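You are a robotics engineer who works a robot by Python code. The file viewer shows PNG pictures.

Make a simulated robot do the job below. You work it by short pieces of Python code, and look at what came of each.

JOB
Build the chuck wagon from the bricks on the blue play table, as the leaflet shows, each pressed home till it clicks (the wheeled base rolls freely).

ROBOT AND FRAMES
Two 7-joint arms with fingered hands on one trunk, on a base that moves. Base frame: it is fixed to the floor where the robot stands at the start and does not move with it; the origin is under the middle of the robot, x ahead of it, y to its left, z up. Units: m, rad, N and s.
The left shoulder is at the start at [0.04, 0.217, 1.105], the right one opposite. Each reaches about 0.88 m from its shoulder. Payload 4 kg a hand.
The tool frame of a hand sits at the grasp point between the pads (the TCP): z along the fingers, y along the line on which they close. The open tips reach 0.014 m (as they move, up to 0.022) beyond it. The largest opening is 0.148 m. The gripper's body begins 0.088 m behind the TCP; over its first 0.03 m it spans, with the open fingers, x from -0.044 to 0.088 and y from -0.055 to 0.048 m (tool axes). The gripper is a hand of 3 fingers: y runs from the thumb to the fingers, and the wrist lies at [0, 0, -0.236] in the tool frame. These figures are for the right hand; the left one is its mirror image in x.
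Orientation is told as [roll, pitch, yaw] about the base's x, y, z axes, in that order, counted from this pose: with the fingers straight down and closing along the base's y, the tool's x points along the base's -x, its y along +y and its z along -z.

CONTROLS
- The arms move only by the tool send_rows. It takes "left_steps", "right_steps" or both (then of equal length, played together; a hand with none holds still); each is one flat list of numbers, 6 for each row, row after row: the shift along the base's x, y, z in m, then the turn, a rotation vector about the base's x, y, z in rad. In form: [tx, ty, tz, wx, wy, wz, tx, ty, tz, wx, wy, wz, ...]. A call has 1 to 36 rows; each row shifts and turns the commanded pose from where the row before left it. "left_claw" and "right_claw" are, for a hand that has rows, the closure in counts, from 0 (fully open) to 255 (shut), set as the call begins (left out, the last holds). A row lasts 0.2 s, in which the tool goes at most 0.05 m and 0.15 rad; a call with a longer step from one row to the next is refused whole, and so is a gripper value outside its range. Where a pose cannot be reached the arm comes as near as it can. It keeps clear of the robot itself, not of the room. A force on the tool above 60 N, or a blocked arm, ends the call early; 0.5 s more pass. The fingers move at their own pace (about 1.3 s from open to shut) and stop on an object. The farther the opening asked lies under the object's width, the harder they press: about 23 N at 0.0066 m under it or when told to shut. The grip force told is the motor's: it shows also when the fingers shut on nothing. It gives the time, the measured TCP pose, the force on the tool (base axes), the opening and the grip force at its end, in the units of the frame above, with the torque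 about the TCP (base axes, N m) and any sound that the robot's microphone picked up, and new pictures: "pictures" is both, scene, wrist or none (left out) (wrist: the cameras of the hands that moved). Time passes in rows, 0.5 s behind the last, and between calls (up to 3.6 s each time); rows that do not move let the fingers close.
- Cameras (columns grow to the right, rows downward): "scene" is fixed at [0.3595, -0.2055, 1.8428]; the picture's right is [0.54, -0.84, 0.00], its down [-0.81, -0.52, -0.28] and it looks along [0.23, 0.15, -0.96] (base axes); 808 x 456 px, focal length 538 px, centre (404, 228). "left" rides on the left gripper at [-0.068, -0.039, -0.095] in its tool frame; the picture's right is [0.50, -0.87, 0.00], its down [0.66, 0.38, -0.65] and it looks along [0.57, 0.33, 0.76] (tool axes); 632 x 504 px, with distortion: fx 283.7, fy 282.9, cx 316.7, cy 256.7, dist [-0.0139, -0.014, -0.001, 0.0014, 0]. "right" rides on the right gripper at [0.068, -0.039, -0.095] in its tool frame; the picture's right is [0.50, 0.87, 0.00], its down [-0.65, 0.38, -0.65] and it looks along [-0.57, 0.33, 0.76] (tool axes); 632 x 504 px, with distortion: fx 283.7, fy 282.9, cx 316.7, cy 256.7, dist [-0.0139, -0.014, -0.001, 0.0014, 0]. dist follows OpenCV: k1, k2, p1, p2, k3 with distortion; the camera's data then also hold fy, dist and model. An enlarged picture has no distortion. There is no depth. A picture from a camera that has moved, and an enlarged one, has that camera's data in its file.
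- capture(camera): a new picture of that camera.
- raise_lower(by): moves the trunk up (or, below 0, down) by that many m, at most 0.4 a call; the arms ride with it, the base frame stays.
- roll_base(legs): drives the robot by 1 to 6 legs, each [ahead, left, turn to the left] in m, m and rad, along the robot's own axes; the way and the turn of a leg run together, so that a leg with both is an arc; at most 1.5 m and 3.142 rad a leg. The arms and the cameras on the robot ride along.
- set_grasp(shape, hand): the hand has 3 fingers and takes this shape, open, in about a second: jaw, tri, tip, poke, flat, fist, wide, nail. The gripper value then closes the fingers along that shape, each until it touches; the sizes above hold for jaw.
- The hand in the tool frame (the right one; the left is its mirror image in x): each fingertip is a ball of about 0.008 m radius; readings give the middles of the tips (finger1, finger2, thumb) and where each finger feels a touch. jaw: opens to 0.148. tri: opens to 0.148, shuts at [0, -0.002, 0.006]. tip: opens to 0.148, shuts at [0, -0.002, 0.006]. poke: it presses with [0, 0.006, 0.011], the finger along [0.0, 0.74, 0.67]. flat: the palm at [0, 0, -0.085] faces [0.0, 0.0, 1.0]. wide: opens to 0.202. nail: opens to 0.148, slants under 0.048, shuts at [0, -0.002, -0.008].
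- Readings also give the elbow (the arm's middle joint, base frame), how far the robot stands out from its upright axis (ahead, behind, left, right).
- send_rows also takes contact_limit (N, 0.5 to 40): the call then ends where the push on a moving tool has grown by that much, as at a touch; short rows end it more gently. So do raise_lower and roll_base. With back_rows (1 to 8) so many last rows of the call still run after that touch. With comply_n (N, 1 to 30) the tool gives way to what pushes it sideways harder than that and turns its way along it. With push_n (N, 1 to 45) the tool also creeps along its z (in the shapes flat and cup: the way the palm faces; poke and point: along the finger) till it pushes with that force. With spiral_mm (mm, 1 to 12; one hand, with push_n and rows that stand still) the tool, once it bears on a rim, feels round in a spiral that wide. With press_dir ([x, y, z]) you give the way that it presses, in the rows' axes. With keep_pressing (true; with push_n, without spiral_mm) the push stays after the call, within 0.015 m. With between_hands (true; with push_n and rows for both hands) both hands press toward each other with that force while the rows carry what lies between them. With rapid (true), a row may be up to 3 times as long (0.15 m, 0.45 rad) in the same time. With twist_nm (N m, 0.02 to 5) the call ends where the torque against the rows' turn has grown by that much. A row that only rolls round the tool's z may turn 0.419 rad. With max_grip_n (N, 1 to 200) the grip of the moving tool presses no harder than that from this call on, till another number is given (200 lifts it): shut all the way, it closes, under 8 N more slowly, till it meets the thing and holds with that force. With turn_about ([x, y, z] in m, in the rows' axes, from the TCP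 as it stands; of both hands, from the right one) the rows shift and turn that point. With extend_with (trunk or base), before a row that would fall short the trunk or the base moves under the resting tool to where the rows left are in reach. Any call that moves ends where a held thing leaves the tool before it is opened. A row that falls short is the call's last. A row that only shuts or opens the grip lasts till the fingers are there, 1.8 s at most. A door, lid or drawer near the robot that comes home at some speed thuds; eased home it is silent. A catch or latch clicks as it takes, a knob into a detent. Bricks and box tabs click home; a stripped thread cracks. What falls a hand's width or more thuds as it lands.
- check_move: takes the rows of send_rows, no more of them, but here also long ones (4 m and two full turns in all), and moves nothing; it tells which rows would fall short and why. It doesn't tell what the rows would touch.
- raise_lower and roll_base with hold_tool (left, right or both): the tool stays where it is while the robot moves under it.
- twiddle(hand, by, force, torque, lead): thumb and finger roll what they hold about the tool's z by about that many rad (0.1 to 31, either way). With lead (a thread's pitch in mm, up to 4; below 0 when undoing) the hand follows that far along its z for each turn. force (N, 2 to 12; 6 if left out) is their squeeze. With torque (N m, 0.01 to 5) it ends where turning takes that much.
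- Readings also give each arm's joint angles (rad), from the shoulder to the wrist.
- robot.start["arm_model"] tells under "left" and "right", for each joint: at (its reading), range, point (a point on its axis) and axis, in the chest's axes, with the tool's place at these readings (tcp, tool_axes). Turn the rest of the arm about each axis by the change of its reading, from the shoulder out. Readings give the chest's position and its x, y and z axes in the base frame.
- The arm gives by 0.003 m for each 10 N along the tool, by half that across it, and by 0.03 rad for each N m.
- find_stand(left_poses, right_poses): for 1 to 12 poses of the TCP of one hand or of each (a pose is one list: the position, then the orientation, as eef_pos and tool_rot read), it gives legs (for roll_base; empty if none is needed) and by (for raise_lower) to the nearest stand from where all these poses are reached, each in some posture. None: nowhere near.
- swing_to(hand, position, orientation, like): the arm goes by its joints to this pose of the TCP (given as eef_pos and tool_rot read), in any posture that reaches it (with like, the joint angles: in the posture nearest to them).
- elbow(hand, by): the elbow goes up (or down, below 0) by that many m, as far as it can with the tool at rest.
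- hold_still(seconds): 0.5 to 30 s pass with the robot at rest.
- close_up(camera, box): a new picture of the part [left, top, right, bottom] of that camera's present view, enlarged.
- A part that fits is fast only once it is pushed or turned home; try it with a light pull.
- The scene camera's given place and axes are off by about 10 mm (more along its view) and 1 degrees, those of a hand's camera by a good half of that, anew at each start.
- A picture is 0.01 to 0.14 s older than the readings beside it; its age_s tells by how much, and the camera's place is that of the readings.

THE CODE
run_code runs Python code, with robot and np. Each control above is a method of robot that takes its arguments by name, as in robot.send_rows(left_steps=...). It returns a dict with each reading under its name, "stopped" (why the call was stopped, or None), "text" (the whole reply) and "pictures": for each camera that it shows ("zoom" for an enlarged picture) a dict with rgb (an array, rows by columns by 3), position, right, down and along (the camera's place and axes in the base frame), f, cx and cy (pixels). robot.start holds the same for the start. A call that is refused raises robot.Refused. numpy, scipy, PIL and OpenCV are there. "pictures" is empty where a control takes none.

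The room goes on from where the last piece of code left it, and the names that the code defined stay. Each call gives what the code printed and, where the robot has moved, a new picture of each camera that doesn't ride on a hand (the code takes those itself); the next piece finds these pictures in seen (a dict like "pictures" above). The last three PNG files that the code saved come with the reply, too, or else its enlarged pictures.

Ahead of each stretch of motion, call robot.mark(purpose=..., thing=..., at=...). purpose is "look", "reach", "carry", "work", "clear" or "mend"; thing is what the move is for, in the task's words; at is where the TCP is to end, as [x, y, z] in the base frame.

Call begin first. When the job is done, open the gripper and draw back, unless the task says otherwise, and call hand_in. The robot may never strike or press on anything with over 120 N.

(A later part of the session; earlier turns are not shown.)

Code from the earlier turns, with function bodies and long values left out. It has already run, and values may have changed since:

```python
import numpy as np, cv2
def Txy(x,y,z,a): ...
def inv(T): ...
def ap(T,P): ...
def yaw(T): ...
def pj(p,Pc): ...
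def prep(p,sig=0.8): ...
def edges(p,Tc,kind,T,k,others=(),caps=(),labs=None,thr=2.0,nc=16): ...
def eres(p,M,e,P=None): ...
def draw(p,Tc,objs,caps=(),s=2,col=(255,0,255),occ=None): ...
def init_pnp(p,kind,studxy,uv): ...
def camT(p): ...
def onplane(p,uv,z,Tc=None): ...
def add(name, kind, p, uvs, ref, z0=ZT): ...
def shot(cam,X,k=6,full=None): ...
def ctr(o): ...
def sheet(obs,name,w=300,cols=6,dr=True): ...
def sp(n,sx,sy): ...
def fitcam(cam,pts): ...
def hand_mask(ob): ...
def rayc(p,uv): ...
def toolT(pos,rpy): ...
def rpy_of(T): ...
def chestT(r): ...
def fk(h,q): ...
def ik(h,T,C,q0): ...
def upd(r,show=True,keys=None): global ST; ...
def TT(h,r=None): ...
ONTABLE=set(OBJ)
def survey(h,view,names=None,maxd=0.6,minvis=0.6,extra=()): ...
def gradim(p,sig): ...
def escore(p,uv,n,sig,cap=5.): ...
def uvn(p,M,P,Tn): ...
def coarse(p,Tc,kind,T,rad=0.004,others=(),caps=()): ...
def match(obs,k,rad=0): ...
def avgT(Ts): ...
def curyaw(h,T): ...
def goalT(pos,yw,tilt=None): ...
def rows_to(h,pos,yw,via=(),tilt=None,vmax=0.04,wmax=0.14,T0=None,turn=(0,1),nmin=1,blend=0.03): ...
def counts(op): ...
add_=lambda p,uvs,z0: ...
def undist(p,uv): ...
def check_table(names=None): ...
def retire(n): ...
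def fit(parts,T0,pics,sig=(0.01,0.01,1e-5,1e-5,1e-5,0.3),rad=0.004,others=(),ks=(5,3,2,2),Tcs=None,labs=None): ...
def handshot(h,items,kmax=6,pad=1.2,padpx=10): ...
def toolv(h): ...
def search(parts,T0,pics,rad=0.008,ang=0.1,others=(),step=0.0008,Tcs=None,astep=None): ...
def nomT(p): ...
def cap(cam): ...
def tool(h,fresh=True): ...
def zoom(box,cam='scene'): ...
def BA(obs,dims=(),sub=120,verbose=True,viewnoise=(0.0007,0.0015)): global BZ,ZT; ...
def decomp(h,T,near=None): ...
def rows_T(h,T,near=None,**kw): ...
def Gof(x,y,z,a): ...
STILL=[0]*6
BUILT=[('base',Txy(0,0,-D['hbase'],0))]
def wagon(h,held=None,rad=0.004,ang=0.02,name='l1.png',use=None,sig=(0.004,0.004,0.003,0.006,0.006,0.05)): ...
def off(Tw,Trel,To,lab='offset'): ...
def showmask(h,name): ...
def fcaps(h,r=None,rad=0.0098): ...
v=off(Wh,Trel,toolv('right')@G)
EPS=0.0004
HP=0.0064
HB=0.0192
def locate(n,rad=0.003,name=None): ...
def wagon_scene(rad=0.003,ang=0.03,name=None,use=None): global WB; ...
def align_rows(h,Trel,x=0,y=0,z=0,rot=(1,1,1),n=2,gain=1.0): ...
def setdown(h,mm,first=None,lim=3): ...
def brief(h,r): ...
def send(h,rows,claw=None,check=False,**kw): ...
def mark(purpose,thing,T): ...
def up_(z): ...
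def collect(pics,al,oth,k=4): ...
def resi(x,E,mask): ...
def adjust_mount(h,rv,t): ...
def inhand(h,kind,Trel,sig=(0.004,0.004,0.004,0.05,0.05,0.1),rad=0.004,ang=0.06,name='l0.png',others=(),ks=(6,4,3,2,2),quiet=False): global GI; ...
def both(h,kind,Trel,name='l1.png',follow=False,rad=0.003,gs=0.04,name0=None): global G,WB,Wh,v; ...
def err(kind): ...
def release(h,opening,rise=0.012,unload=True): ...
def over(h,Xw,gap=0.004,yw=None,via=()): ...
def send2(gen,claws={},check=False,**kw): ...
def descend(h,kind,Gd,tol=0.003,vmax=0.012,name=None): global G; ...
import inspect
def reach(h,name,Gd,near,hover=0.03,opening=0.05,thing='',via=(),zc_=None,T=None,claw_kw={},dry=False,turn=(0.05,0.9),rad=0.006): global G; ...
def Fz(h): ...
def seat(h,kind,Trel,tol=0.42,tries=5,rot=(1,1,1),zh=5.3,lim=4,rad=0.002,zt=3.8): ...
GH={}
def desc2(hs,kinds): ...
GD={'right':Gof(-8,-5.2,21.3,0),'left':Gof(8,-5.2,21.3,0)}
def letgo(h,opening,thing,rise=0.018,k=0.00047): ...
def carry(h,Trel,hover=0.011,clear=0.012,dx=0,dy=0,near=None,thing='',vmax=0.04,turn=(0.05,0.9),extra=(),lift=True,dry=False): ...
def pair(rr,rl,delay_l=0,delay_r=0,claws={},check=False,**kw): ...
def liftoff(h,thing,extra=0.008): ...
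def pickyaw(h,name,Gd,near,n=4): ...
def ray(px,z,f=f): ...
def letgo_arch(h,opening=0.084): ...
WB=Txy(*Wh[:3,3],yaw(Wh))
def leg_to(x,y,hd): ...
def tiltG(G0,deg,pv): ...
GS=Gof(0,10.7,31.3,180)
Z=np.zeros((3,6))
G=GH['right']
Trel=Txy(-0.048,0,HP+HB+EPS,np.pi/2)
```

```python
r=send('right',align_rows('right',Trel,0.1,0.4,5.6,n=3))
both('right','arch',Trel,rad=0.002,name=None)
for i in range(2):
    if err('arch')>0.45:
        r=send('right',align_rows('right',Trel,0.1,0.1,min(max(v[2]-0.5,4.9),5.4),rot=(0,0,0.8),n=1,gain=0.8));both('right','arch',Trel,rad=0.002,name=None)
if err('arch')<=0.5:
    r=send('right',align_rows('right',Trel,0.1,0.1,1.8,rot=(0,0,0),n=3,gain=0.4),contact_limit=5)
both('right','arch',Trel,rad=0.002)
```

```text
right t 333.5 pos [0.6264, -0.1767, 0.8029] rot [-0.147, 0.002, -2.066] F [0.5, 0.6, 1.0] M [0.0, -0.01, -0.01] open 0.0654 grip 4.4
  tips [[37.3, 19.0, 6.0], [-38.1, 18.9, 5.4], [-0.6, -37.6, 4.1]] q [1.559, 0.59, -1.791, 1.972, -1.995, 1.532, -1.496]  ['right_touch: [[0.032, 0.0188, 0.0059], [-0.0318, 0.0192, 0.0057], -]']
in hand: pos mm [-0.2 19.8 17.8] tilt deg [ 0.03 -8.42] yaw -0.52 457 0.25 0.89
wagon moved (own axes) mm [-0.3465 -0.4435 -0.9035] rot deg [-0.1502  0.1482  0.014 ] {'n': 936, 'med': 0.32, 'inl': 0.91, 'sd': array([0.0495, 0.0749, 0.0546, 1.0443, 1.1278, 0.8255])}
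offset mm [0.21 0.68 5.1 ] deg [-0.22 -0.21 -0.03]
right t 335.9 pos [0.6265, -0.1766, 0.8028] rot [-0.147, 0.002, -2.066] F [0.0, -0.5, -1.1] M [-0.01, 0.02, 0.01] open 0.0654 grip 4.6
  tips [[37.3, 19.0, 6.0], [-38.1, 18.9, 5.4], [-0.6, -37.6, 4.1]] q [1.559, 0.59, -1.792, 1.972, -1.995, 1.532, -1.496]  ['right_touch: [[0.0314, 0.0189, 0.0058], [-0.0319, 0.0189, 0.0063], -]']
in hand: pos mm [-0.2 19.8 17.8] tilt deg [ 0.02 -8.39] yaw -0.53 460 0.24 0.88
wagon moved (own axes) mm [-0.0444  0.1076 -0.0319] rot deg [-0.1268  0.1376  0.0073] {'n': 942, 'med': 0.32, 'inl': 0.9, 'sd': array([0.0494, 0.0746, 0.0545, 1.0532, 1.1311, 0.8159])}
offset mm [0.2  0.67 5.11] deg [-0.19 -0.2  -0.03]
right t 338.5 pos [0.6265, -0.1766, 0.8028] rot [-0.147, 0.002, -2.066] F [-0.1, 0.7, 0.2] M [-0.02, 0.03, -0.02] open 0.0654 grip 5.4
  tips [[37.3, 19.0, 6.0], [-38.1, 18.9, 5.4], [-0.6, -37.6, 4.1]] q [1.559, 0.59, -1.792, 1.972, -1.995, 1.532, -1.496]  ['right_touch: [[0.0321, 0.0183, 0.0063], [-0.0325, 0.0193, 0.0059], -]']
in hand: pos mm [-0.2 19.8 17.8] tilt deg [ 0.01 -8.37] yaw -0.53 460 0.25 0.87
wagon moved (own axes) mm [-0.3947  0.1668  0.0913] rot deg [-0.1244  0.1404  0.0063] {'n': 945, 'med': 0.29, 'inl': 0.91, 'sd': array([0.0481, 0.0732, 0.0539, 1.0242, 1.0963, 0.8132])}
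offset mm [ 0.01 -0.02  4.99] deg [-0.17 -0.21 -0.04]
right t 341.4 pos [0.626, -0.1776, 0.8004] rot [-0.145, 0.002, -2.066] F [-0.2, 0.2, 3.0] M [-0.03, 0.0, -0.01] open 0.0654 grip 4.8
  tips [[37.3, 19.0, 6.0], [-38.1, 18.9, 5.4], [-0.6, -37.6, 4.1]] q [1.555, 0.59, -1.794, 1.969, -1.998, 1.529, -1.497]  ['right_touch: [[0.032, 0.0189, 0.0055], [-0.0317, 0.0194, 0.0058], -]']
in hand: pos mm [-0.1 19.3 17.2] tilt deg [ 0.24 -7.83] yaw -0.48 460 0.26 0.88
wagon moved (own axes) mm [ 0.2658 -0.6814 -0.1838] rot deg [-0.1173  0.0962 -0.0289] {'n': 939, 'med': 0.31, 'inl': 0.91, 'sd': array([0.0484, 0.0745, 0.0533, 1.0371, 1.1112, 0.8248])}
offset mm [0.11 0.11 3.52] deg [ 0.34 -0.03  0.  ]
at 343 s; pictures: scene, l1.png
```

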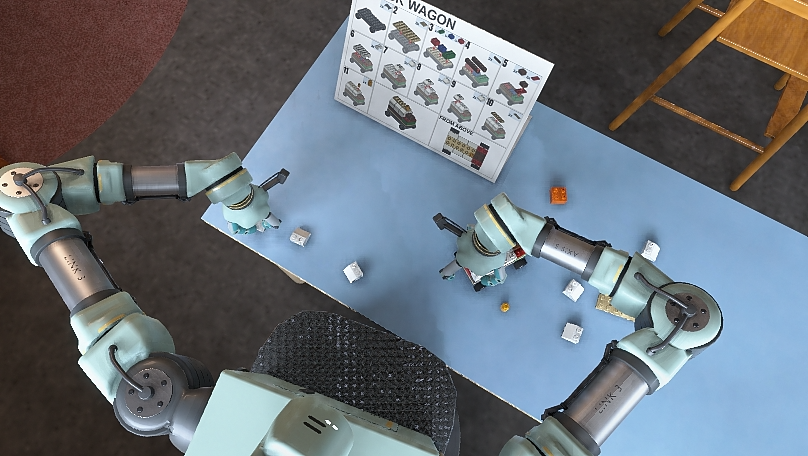

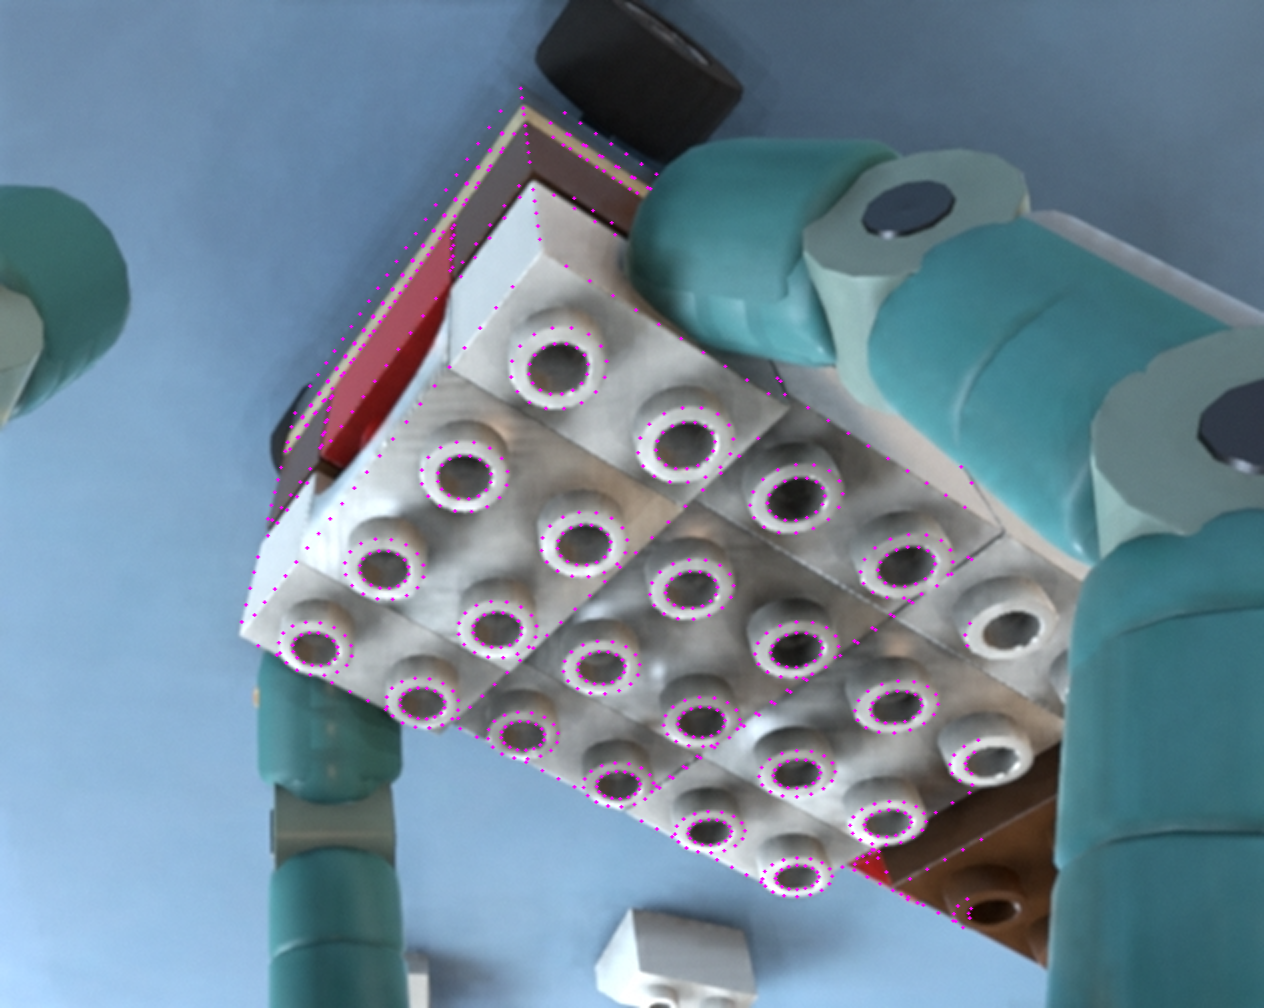

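```python
mark('work','white arch',WB@Trel@inv(G))
r=send('right',[STILL]*3,push_n=6.5,press_dir=[0,0,-1])
r=send('right',[STILL]*7,claw=counts(0.042),max_grip_n=22,push_n=16,press_dir=[0,0,-1])
G=inhand('right','arch',G@Txy(0,0.008,0.003,0),rad=0.006,name=None)
WB=WB@Txy((inv(WB)@toolv('right')@G)[0,3]-Trel[0,3],0,0,0)
both('right','arch',Trel,rad=0.004,name0=None)
```

```text
right t 343.8 pos [0.6269, -0.1778, 0.8004] rot [-0.152, 0.0, -2.067] F [-0.3, 0.9, 4.0] M [-0.03, -0.04, -0.01] open 0.0652 grip 5.1
  tips [[37.8, 17.3, 4.8], [-38.1, 18.9, 5.4], [-0.6, -37.6, 4.1]] q [1.552, 0.592, -1.792, 1.963, -1.99, 1.527, -1.508]  ['right_touch: [[0.0314, 0.0179, 0.0061], [-0.0326, 0.019, 0.006], -]']
right t 350.7 pos [0.6262, -0.1776, 0.7977] rot [-0.156, -0.004, -2.068] F [-0.4, 0.6, -1.1] M [0.02, -0.05, 0.0] open 0.0529 grip 21.9
  tips [[37.5, 9.0, 3.9], [-35.7, 8.1, 3.7], [0.2, -20.4, 0.1]] q [1.546, 0.59, -1.794, 1.962, -1.993, 1.524, -1.506]  ['right_touch: [[0.0318, 0.0087, 0.0036], [-0.0319, 0.0087, 0.0039], -]']
in hand: pos mm [ 0.1  9.5 15. ] tilt deg [ 0.1  -6.95] yaw -0.66 465 0.23 0.89
in hand: pos mm [ 0.1  9.5 15. ] tilt deg [ 0.12 -6.98] yaw -0.64 462 0.24 0.89
wagon moved (own axes) mm [0.0119 0.7228 1.0994] rot deg [-0.1874  0.1738  0.1762] {'n': 855, 'med': 0.31, 'inl': 0.89, 'sd': array([0.0514, 0.0773, 0.0561, 1.0693, 1.1822, 0.8572])}
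offset mm [0.04 0.09 3.46] deg [ 1.74  0.08 -0.06]
at 353 s; pictures: scene, l1.png
```

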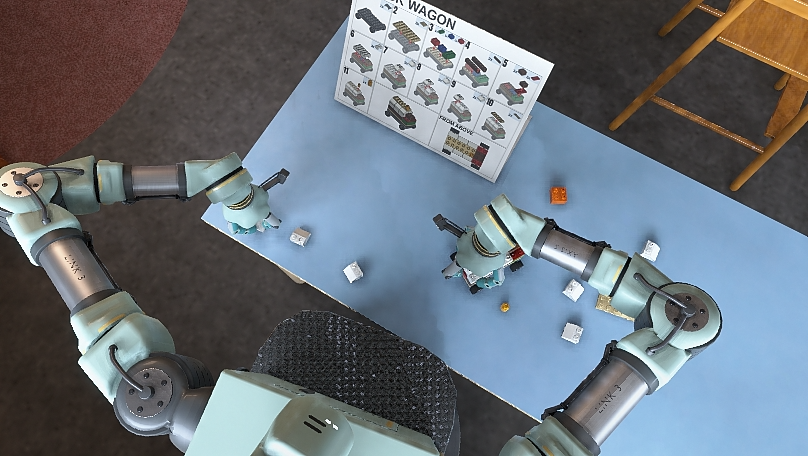

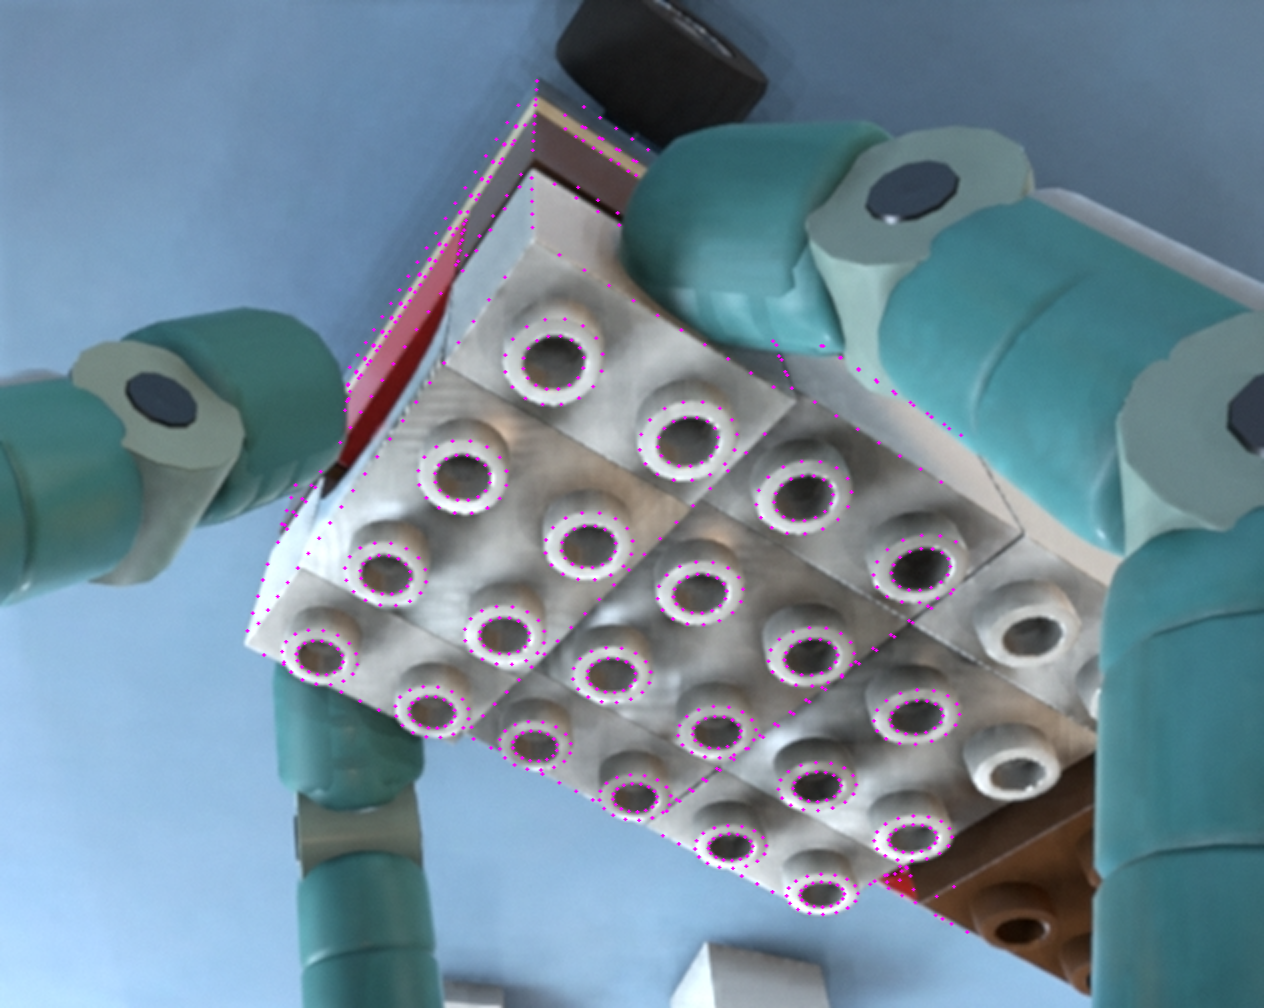

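```python
r=send('right',[STILL]*8,push_n=16,press_dir=[0,0,-1])
both('right','arch',Trel,rad=0.004,name0=None)
```

```text
right t 356.6 pos [0.6274, -0.1767, 0.7905] rot [-0.15, -0.002, -2.065] F [-0.6, -1.8, 15.9] M [-0.15, -0.09, 0.05] open 0.0526 grip 22.5
  tips [[36.8, 5.1, 2.4], [-37.3, 6.4, 2.4], [0.2, -20.4, 0.1]] q [1.532, 0.585, -1.801, 1.95, -2.004, 1.515, -1.506]  ['right_touch: [[0.0313, 0.0052, 0.0035], [-0.033, 0.0056, 0.0035], -]', 'heard: click']
in hand: pos mm [-0.8  6.1 12.1] tilt deg [ 0.23 -8.31] yaw -0.55 464 0.25 0.9
wagon moved (own axes) mm [-2.4476 -0.1968 -0.7769] rot deg [-0.1807  0.1518  0.0034] {'n': 785, 'med': 0.28, 'inl': 0.9, 'sd': array([0.0551, 0.0799, 0.0559, 1.0566, 1.2246, 0.9114])}
offset mm [0.03 0.02 0.02] deg [ 0.15  0.13 -0.09]
at 358 s; pictures: scene, l1.png
```

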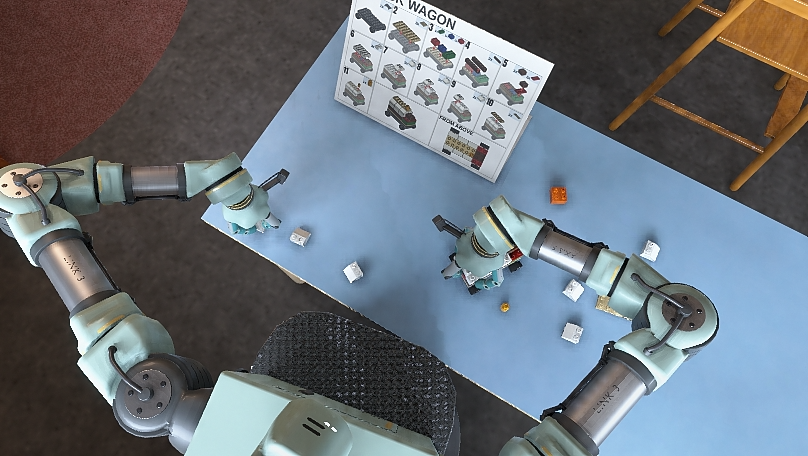

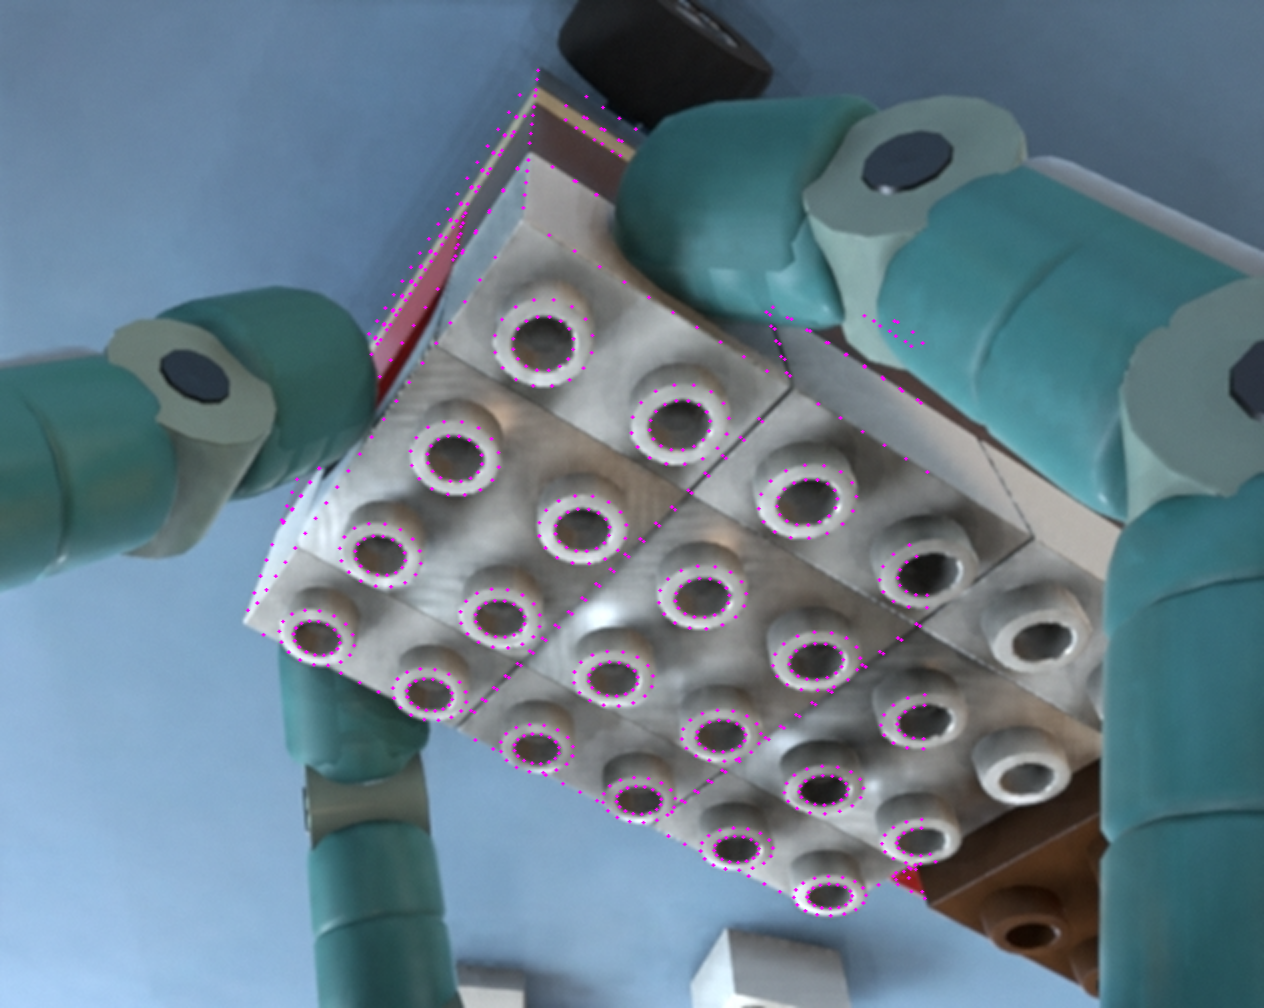

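```python
BUILT.append(('arch',Trel));ONTABLE.discard('a1')
mark('clear','white arch',toolv('right')[:3,3]+up_(0.05))
send('right',[[0,0,0.00024*Fz('right'),0,0,0]]*2)
cap('left');GH['left']=inhand('left','slope',GH['left'],rad=0.003,name=None)
U=lambda zs:np.array([[0,0,z/1000,0,0,0] for z in zs])
r=pair(U([4,9,16,16,10]),U([1,2,3,3,2]),claws={'right':counts(0.076)})
Wh=wagon('right',rad=0.008,ang=0.03);WB=Txy(*Wh[:3,3],yaw(Wh));print(WB[:3,3],np.degrees(yaw(WB)))
GH['left']=inhand('left','slope',GH['left'],rad=0.003,sig=(0.004,0.004,0.004,0.12,0.12,0.1),ks=(14,10,6,4,3,2,2))
```

```text
right t 359.2 pos [0.627, -0.1774, 0.7924] rot [-0.148, -0.002, -2.065] F [-0.3, -0.2, 2.0] M [-0.01, -0.06, 0.01] open 0.0526 grip 22.2
  tips [[35.7, 6.1, 2.5], [-37.1, 7.2, 2.8], [0.2, -20.4, 0.1]] q [1.539, 0.586, -1.801, 1.96, -2.007, 1.518, -1.499]  ['right_touch: [[0.0319, 0.0061, 0.0034], [-0.0326, 0.0067, 0.0031], -]']
in hand: pos mm [ 0.2  5.6 31.9] tilt deg [1.21 0.29] yaw -178.19 111 0.42 0.85
rows 5 5 least distance 0.451
right t 362.2 pos [0.6255, -0.178, 0.8461] rot [-0.15, -0.002, -2.065] F [-0.1, -0.2, -0.3] M [0.0, 0.0, -0.02] open 0.0766 grip 0.1
  tips [[40.8, 23.4, 6.4], [-40.0, 23.4, 6.7], [0.2, -46.1, 5.7]] q [1.641, 0.6, -1.758, 1.991, -1.922, 1.595, -1.525]  []
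left t 362.2 pos [0.4836, 0.2459, 0.7609] rot [0.003, 0.005, 0.183] F [0.1, 0.0, 0.1] M [0.01, -0.01, 0.02] open 0.0245 grip 4.5
  tips [[-19.1, 6.7, 5.2], [19.2, 6.8, 5.8], [-0.3, -14.1, 4.0]] q [1.574, 1.161, -1.974, 2.147, -2.224, 1.473, -1.025]  ['left_touch: [[-0.0166, 0.0087, 0.014], [0.0158, 0.0099, 0.0144], -]']
wagon moved (own axes) mm [-3.5352 -0.1934 -0.4786] rot deg [-0.1444  0.3336 -0.2619] {'n': 1386, 'med': 0.31, 'inl': 0.85, 'sd': array([0.078 , 0.0701, 0.0858, 0.8871, 1.3217, 0.6392])}
[ 0.6687 -0.2011  0.7509] -27.93193411617319
in hand: pos mm [ 0.1  5.9 31.8] tilt deg [ 1.23 -1.04] yaw -178.03 111 0.4 0.8
at 365 s; pictures: scene, l1.png, l0.png
```

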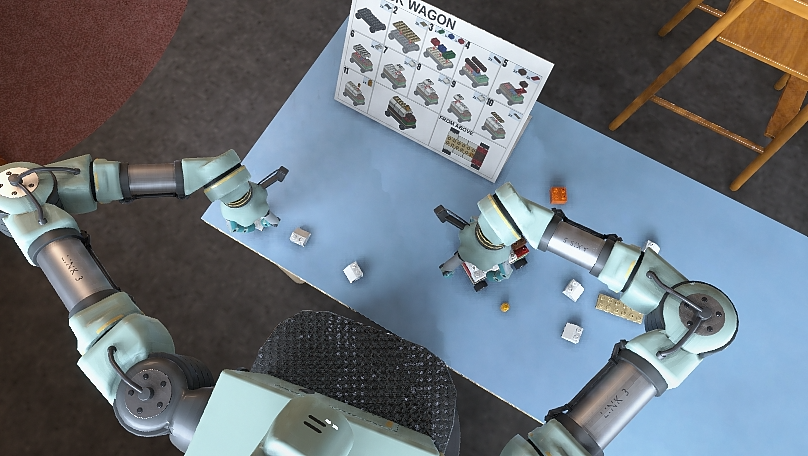

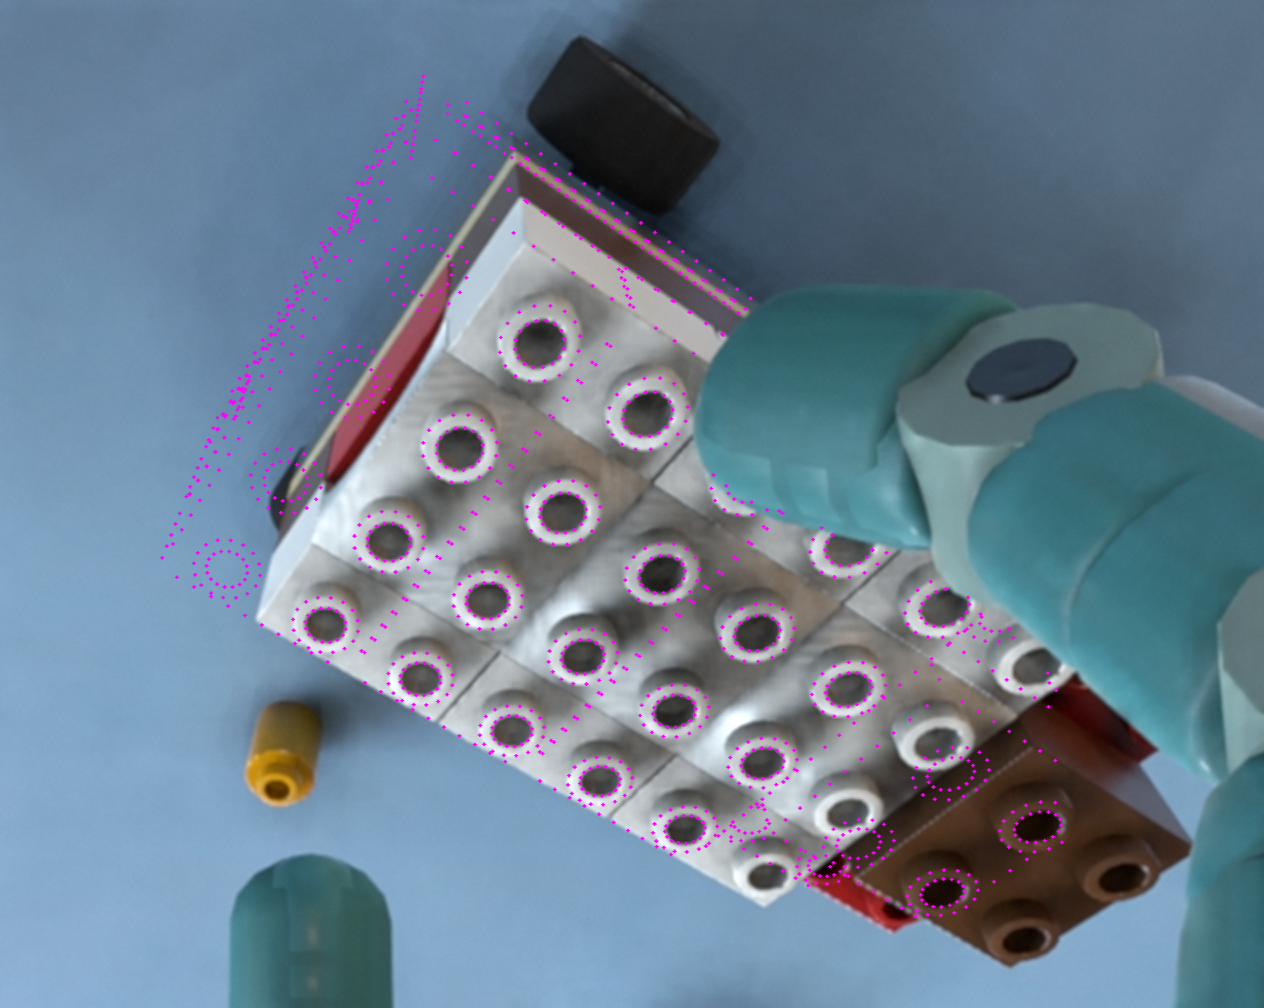

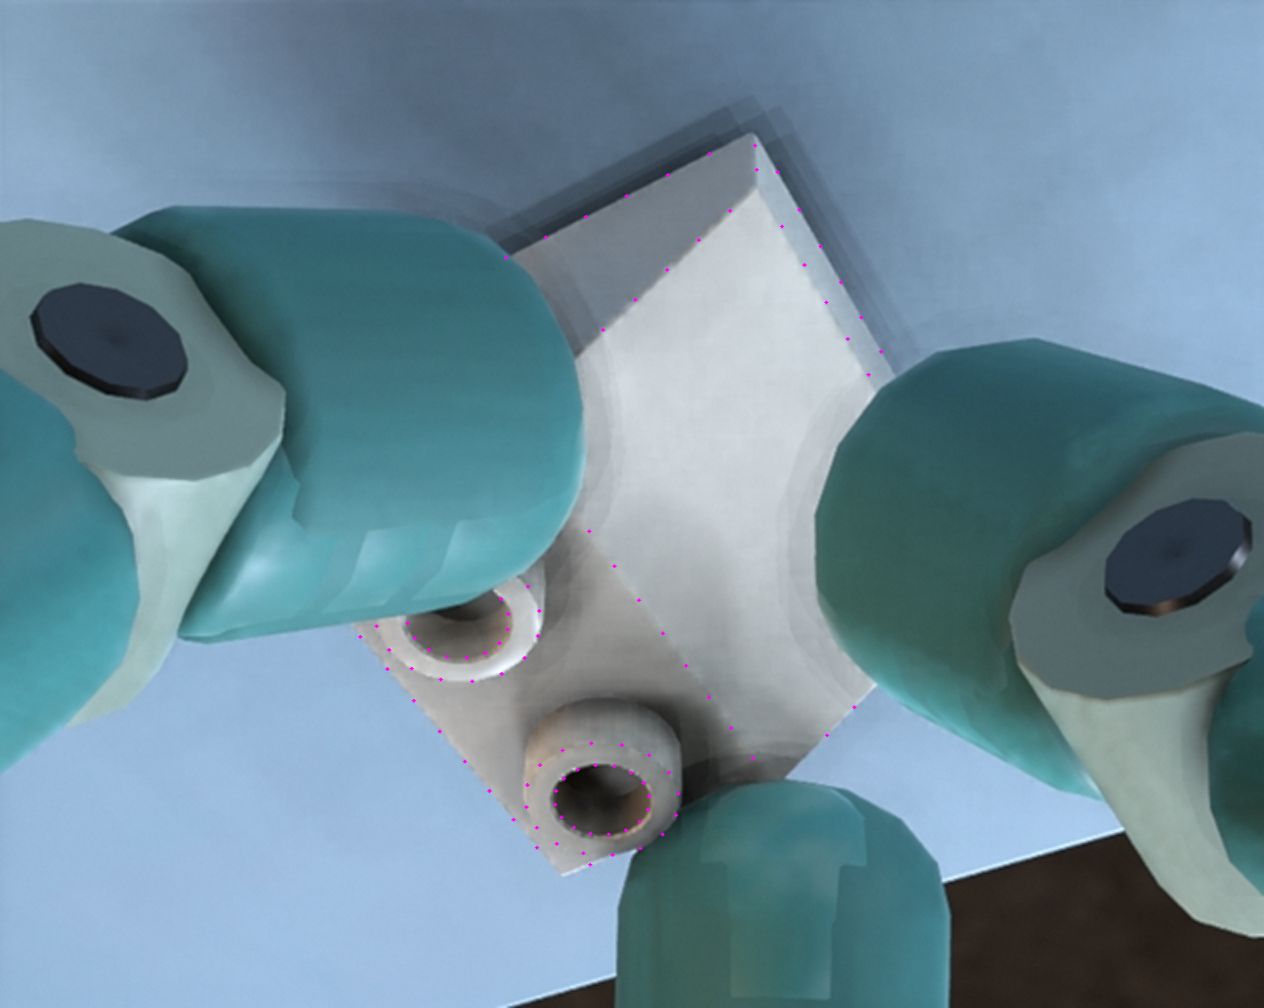

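```python
WB=WB@Txy(0.016,0,0,0);Wh=wagon('right',rad=0.002,name=None);WB=Txy(*Wh[:3,3],yaw(Wh))
GD['right']=GS
r=reach('right','s6',GS,188,hover=0.02,opening=0.040,thing='white slope',zc_=0.848)
wagon_scene(rad=0.003)
import re
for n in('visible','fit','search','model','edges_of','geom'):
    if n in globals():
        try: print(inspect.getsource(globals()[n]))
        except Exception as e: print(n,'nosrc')
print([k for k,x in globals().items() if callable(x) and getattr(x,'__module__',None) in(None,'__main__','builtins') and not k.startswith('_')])
```

```text
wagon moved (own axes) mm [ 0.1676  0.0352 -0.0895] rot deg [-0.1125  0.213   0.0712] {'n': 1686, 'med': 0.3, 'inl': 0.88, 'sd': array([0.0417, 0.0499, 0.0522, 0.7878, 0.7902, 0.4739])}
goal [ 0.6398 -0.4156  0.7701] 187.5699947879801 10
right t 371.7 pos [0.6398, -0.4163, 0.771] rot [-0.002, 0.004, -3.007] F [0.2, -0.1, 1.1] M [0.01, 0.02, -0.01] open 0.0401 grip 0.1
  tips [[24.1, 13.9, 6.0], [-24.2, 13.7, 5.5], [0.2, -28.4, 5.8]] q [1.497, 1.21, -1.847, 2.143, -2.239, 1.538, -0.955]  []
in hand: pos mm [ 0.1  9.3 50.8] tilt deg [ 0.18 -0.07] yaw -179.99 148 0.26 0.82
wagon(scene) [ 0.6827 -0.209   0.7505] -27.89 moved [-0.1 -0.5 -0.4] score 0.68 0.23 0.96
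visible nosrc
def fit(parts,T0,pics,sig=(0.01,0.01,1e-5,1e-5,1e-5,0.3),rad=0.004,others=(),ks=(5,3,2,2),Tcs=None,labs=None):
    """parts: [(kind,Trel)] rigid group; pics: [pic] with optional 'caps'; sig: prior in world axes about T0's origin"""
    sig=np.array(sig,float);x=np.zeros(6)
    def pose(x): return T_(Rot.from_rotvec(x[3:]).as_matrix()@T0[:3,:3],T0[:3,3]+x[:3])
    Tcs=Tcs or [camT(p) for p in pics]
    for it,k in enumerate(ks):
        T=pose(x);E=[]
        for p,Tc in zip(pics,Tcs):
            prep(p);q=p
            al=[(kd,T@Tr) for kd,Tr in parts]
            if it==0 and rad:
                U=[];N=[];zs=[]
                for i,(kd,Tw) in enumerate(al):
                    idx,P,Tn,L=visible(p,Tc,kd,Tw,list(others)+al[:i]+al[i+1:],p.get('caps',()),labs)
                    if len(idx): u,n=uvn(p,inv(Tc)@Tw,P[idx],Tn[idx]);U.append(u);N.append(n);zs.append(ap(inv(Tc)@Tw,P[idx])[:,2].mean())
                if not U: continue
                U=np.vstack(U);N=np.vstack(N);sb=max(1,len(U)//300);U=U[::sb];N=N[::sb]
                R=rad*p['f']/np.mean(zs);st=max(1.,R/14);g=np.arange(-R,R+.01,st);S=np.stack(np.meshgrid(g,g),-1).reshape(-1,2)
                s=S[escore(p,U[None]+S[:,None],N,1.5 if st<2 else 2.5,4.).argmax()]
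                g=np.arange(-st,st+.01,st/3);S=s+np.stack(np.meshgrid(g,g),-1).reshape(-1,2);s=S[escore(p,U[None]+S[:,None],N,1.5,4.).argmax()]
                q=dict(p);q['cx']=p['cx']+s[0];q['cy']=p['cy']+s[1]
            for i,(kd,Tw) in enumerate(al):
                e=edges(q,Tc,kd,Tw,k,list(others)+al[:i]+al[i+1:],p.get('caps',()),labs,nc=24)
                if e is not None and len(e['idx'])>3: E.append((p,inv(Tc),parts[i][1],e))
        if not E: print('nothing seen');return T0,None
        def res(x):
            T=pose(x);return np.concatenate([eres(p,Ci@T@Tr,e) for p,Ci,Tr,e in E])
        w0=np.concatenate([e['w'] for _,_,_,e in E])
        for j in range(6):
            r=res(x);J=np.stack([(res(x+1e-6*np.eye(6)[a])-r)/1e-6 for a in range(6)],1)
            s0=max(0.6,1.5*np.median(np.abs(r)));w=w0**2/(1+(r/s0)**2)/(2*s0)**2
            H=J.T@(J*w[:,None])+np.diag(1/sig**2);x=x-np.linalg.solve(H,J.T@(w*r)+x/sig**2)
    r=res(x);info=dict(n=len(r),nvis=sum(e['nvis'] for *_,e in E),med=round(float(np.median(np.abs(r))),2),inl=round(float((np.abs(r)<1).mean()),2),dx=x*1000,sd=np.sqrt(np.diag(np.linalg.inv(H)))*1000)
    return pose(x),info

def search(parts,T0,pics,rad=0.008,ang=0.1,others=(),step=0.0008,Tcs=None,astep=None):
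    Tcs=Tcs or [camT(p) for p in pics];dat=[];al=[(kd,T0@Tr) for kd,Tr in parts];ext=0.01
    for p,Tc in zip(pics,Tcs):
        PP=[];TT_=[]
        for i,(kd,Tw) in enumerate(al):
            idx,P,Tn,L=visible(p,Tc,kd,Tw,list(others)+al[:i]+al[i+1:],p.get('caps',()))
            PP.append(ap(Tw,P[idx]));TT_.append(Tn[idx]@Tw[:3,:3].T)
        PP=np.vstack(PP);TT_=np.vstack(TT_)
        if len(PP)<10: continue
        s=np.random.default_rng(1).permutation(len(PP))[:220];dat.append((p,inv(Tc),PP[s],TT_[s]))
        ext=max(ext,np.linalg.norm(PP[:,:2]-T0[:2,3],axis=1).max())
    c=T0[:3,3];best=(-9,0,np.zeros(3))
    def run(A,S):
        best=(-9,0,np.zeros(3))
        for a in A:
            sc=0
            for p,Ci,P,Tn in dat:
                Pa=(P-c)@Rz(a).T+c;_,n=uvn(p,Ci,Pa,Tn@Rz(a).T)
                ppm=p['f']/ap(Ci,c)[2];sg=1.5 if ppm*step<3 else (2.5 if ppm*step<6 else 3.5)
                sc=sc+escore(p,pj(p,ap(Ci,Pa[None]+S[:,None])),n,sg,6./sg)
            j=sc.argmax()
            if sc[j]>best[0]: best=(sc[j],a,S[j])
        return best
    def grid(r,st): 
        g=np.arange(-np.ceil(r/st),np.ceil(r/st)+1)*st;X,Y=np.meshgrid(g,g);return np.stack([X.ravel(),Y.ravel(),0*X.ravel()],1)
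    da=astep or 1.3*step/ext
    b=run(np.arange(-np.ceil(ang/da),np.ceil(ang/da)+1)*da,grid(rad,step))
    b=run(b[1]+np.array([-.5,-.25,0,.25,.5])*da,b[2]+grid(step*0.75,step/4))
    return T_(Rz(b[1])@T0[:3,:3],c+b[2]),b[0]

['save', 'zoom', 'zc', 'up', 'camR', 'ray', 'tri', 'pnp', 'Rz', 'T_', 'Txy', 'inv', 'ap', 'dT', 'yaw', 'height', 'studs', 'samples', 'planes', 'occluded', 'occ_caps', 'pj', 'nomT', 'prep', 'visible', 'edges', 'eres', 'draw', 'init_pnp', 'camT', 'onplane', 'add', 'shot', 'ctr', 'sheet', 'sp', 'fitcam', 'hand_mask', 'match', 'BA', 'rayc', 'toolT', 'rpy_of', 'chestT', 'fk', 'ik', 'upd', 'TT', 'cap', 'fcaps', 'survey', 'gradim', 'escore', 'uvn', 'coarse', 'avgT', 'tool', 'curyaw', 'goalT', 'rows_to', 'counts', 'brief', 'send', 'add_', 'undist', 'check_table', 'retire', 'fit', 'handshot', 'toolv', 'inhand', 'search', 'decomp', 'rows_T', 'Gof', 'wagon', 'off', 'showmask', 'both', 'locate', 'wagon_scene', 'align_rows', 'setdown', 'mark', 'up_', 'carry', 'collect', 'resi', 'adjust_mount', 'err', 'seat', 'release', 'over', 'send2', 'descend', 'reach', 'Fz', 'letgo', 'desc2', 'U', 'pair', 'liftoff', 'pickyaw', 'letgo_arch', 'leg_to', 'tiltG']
at 374 s; pictures: scene, l0.png
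```

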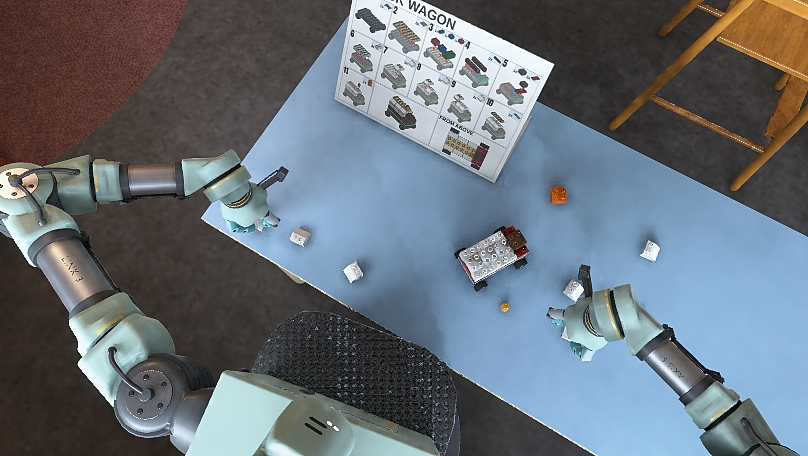

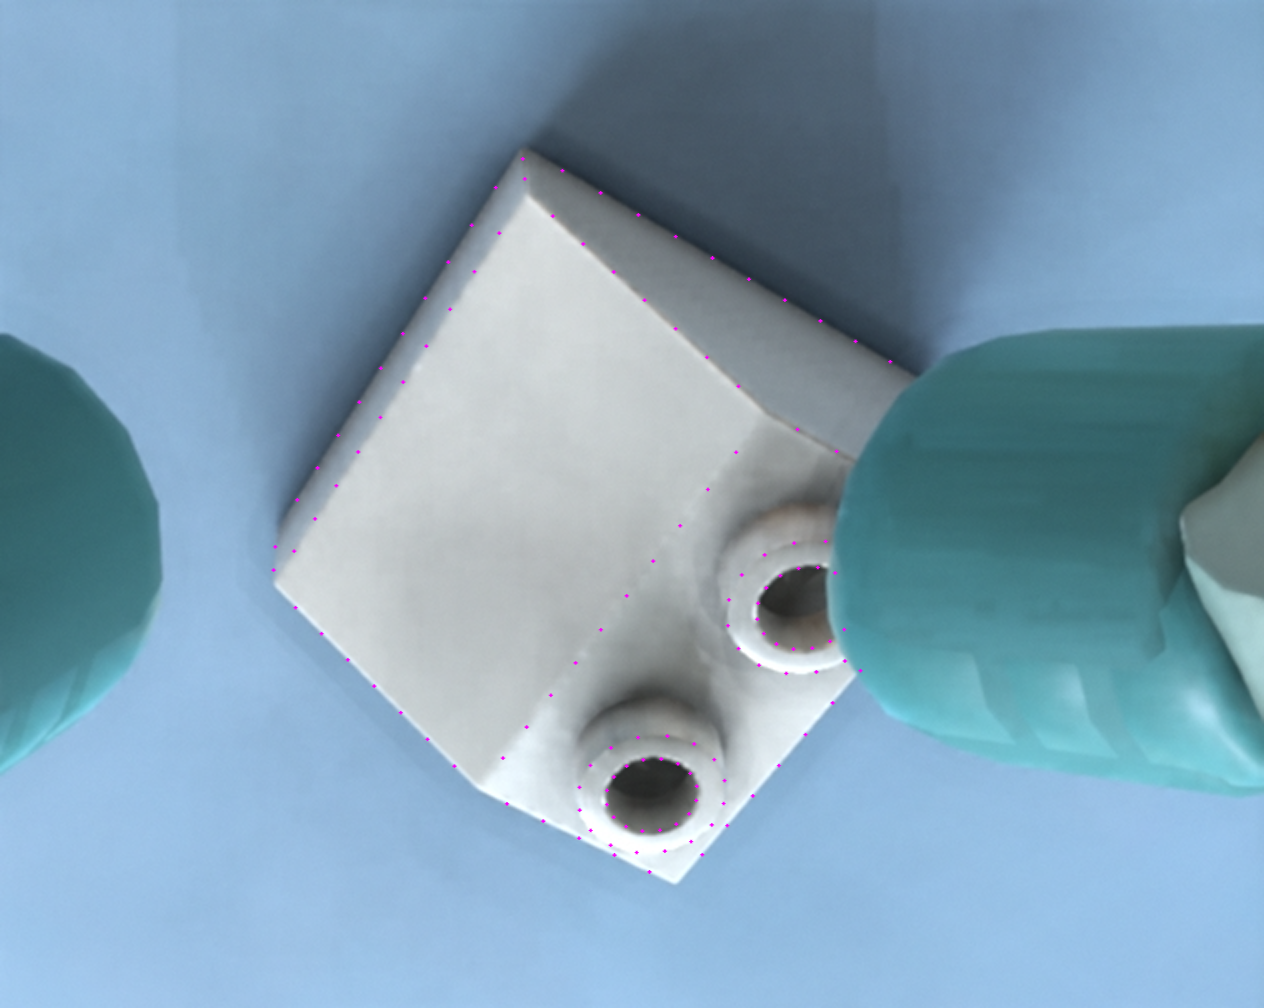

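```python
descend('right','slope',GS,vmax=0.008,name=None)
r=send('right',[STILL],claw=counts(0.016),max_grip_n=5)
G=inhand('right','slope',G@Txy(0,-0.004,0,0),rad=0.004)
```

```text
right t 376.9 pos [0.6397, -0.4157, 0.7512] rot [0.001, -0.005, -3.005] F [0.3, 0.3, -0.3] M [0.0, -0.01, 0.0] open 0.0401 grip 0.0
  tips [[24.1, 13.9, 6.0], [-24.2, 13.7, 5.5], [0.2, -28.4, 5.8]] q [1.45, 1.189, -1.855, 2.117, -2.258, 1.499, -0.934]  []
in hand: pos mm [ 0.5 10.6 31.4] tilt deg [-0.39  0.17] yaw 179.92 156 0.29 0.83
right t 382.9 pos [0.6395, -0.4157, 0.7514] rot [0.001, -0.005, -3.005] F [-0.7, 0.0, 0.0] M [0.02, 0.01, 0.0] open 0.0235 grip 5.2
  tips [[19.6, 6.4, 6.5], [-19.1, 7.8, 5.9], [0.3, -14.1, 3.8]] q [1.452, 1.189, -1.855, 2.117, -2.258, 1.499, -0.934]  ['right_touch: [[0.0154, 0.0102, 0.0139], [-0.0159, 0.0101, 0.0142], -]']
in hand: pos mm [ 0.2  6.5 31.7] tilt deg [-0.87  0.19] yaw 178.71 123 0.23 0.84
at 384 s; pictures: scene, l0.png
```

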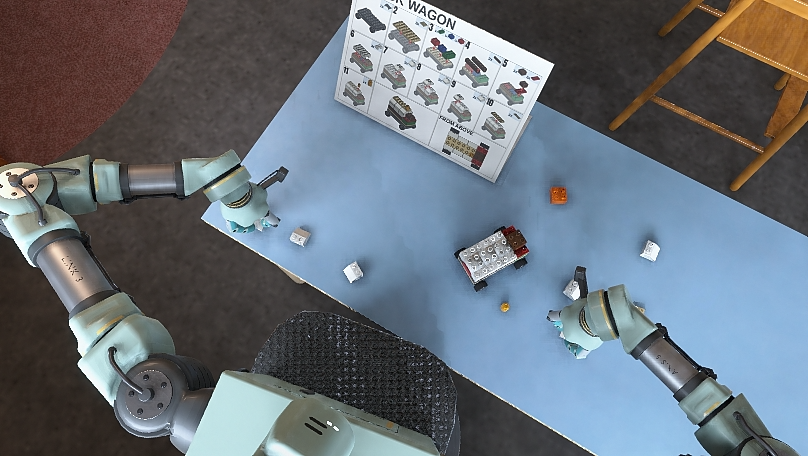

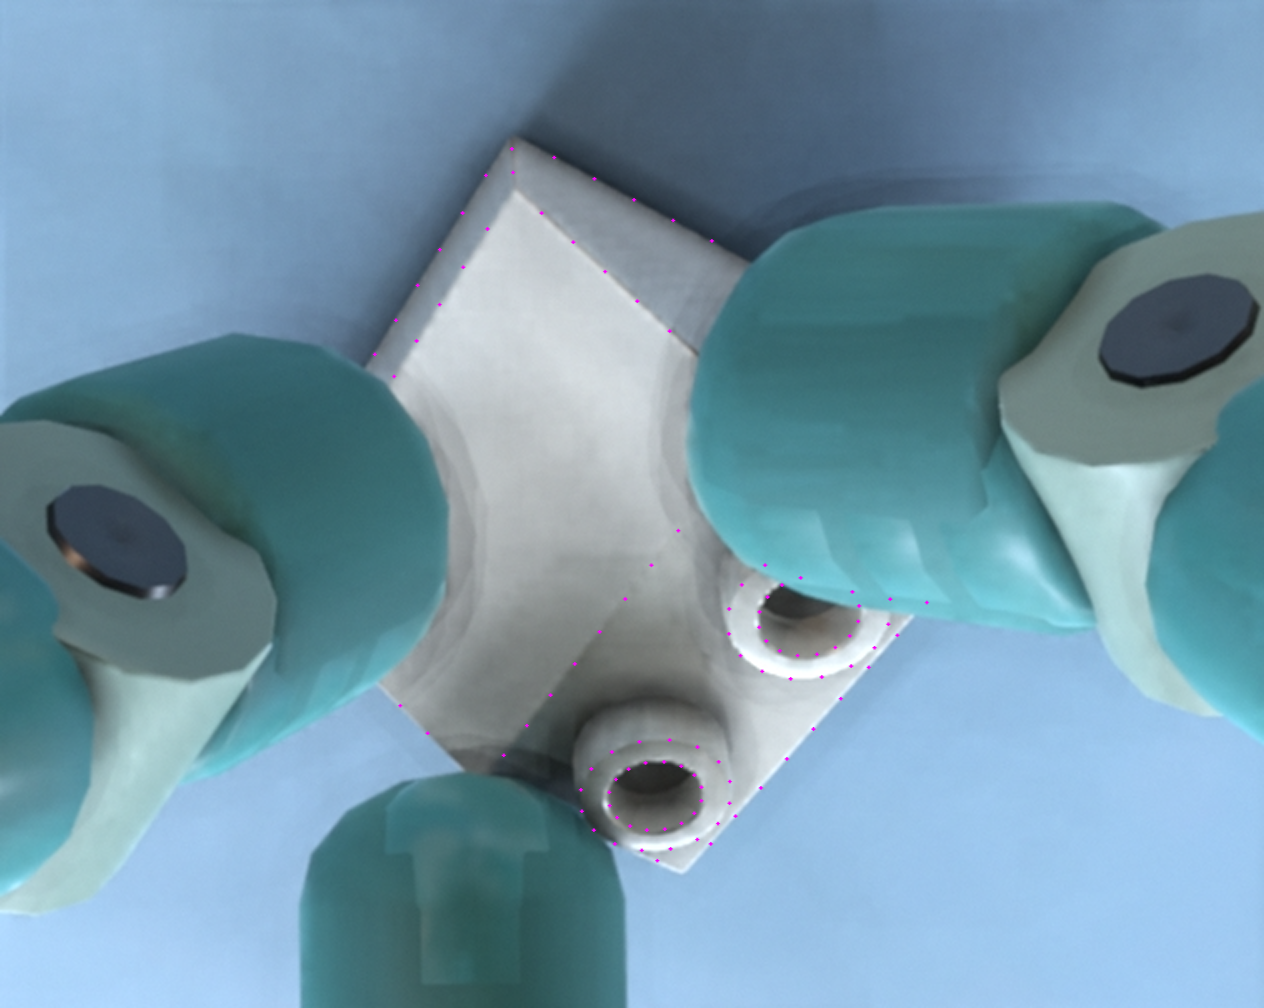

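```python
ZS=HP+2*HB+EPS
Trel=Txy(0.016,0.016,ZS,np.pi)
r=carry('right',Trel,hover=0.0125,dx=-0.002,near=np.radians(152),clear=0.008,thing='white slope',vmax=0.03)
both('right','slope',Trel,rad=0.004,gs=0.08,name0='l0.png')
```

```text
goal (array([ 0.706 , -0.1958,  0.8399]), np.float64(2.6322752090922057), array([0.0046, 0.0148, 0.    ])) 13
right t 389.0 pos [0.707, -0.1934, 0.8404] rot [0.006, -0.015, 2.631] F [0.2, 0.0, -0.2] M [0.0, 0.0, -0.01] open 0.0235 grip 5.2
  tips [[19.6, 6.4, 6.5], [-19.1, 7.8, 5.9], [0.3, -14.1, 3.8]] q [1.557, 0.585, -1.649, 1.782, -2.149, 1.798, -0.19]  ['right_touch: [[0.0162, 0.01, 0.0135], [-0.0157, 0.0112, 0.015], -]']
in hand: pos mm [ 0.2  7.  31.7] tilt deg [-0.41 -2.68] yaw 178.77 125 0.27 0.72
wagon moved (own axes) mm [-1.0509  1.3978  1.3332] rot deg [ 0.0475  0.2499 -0.0281] {'n': 1148, 'med': 0.41, 'inl': 0.91, 'sd': array([0.0427, 0.0408, 0.0645, 0.9926, 0.8092, 0.5801])}
offset mm [ 2.09 -0.24 11.42] deg [ 3.07 -0.27 -0.11]
at 391 s; pictures: scene, l0.png, l1.png
```

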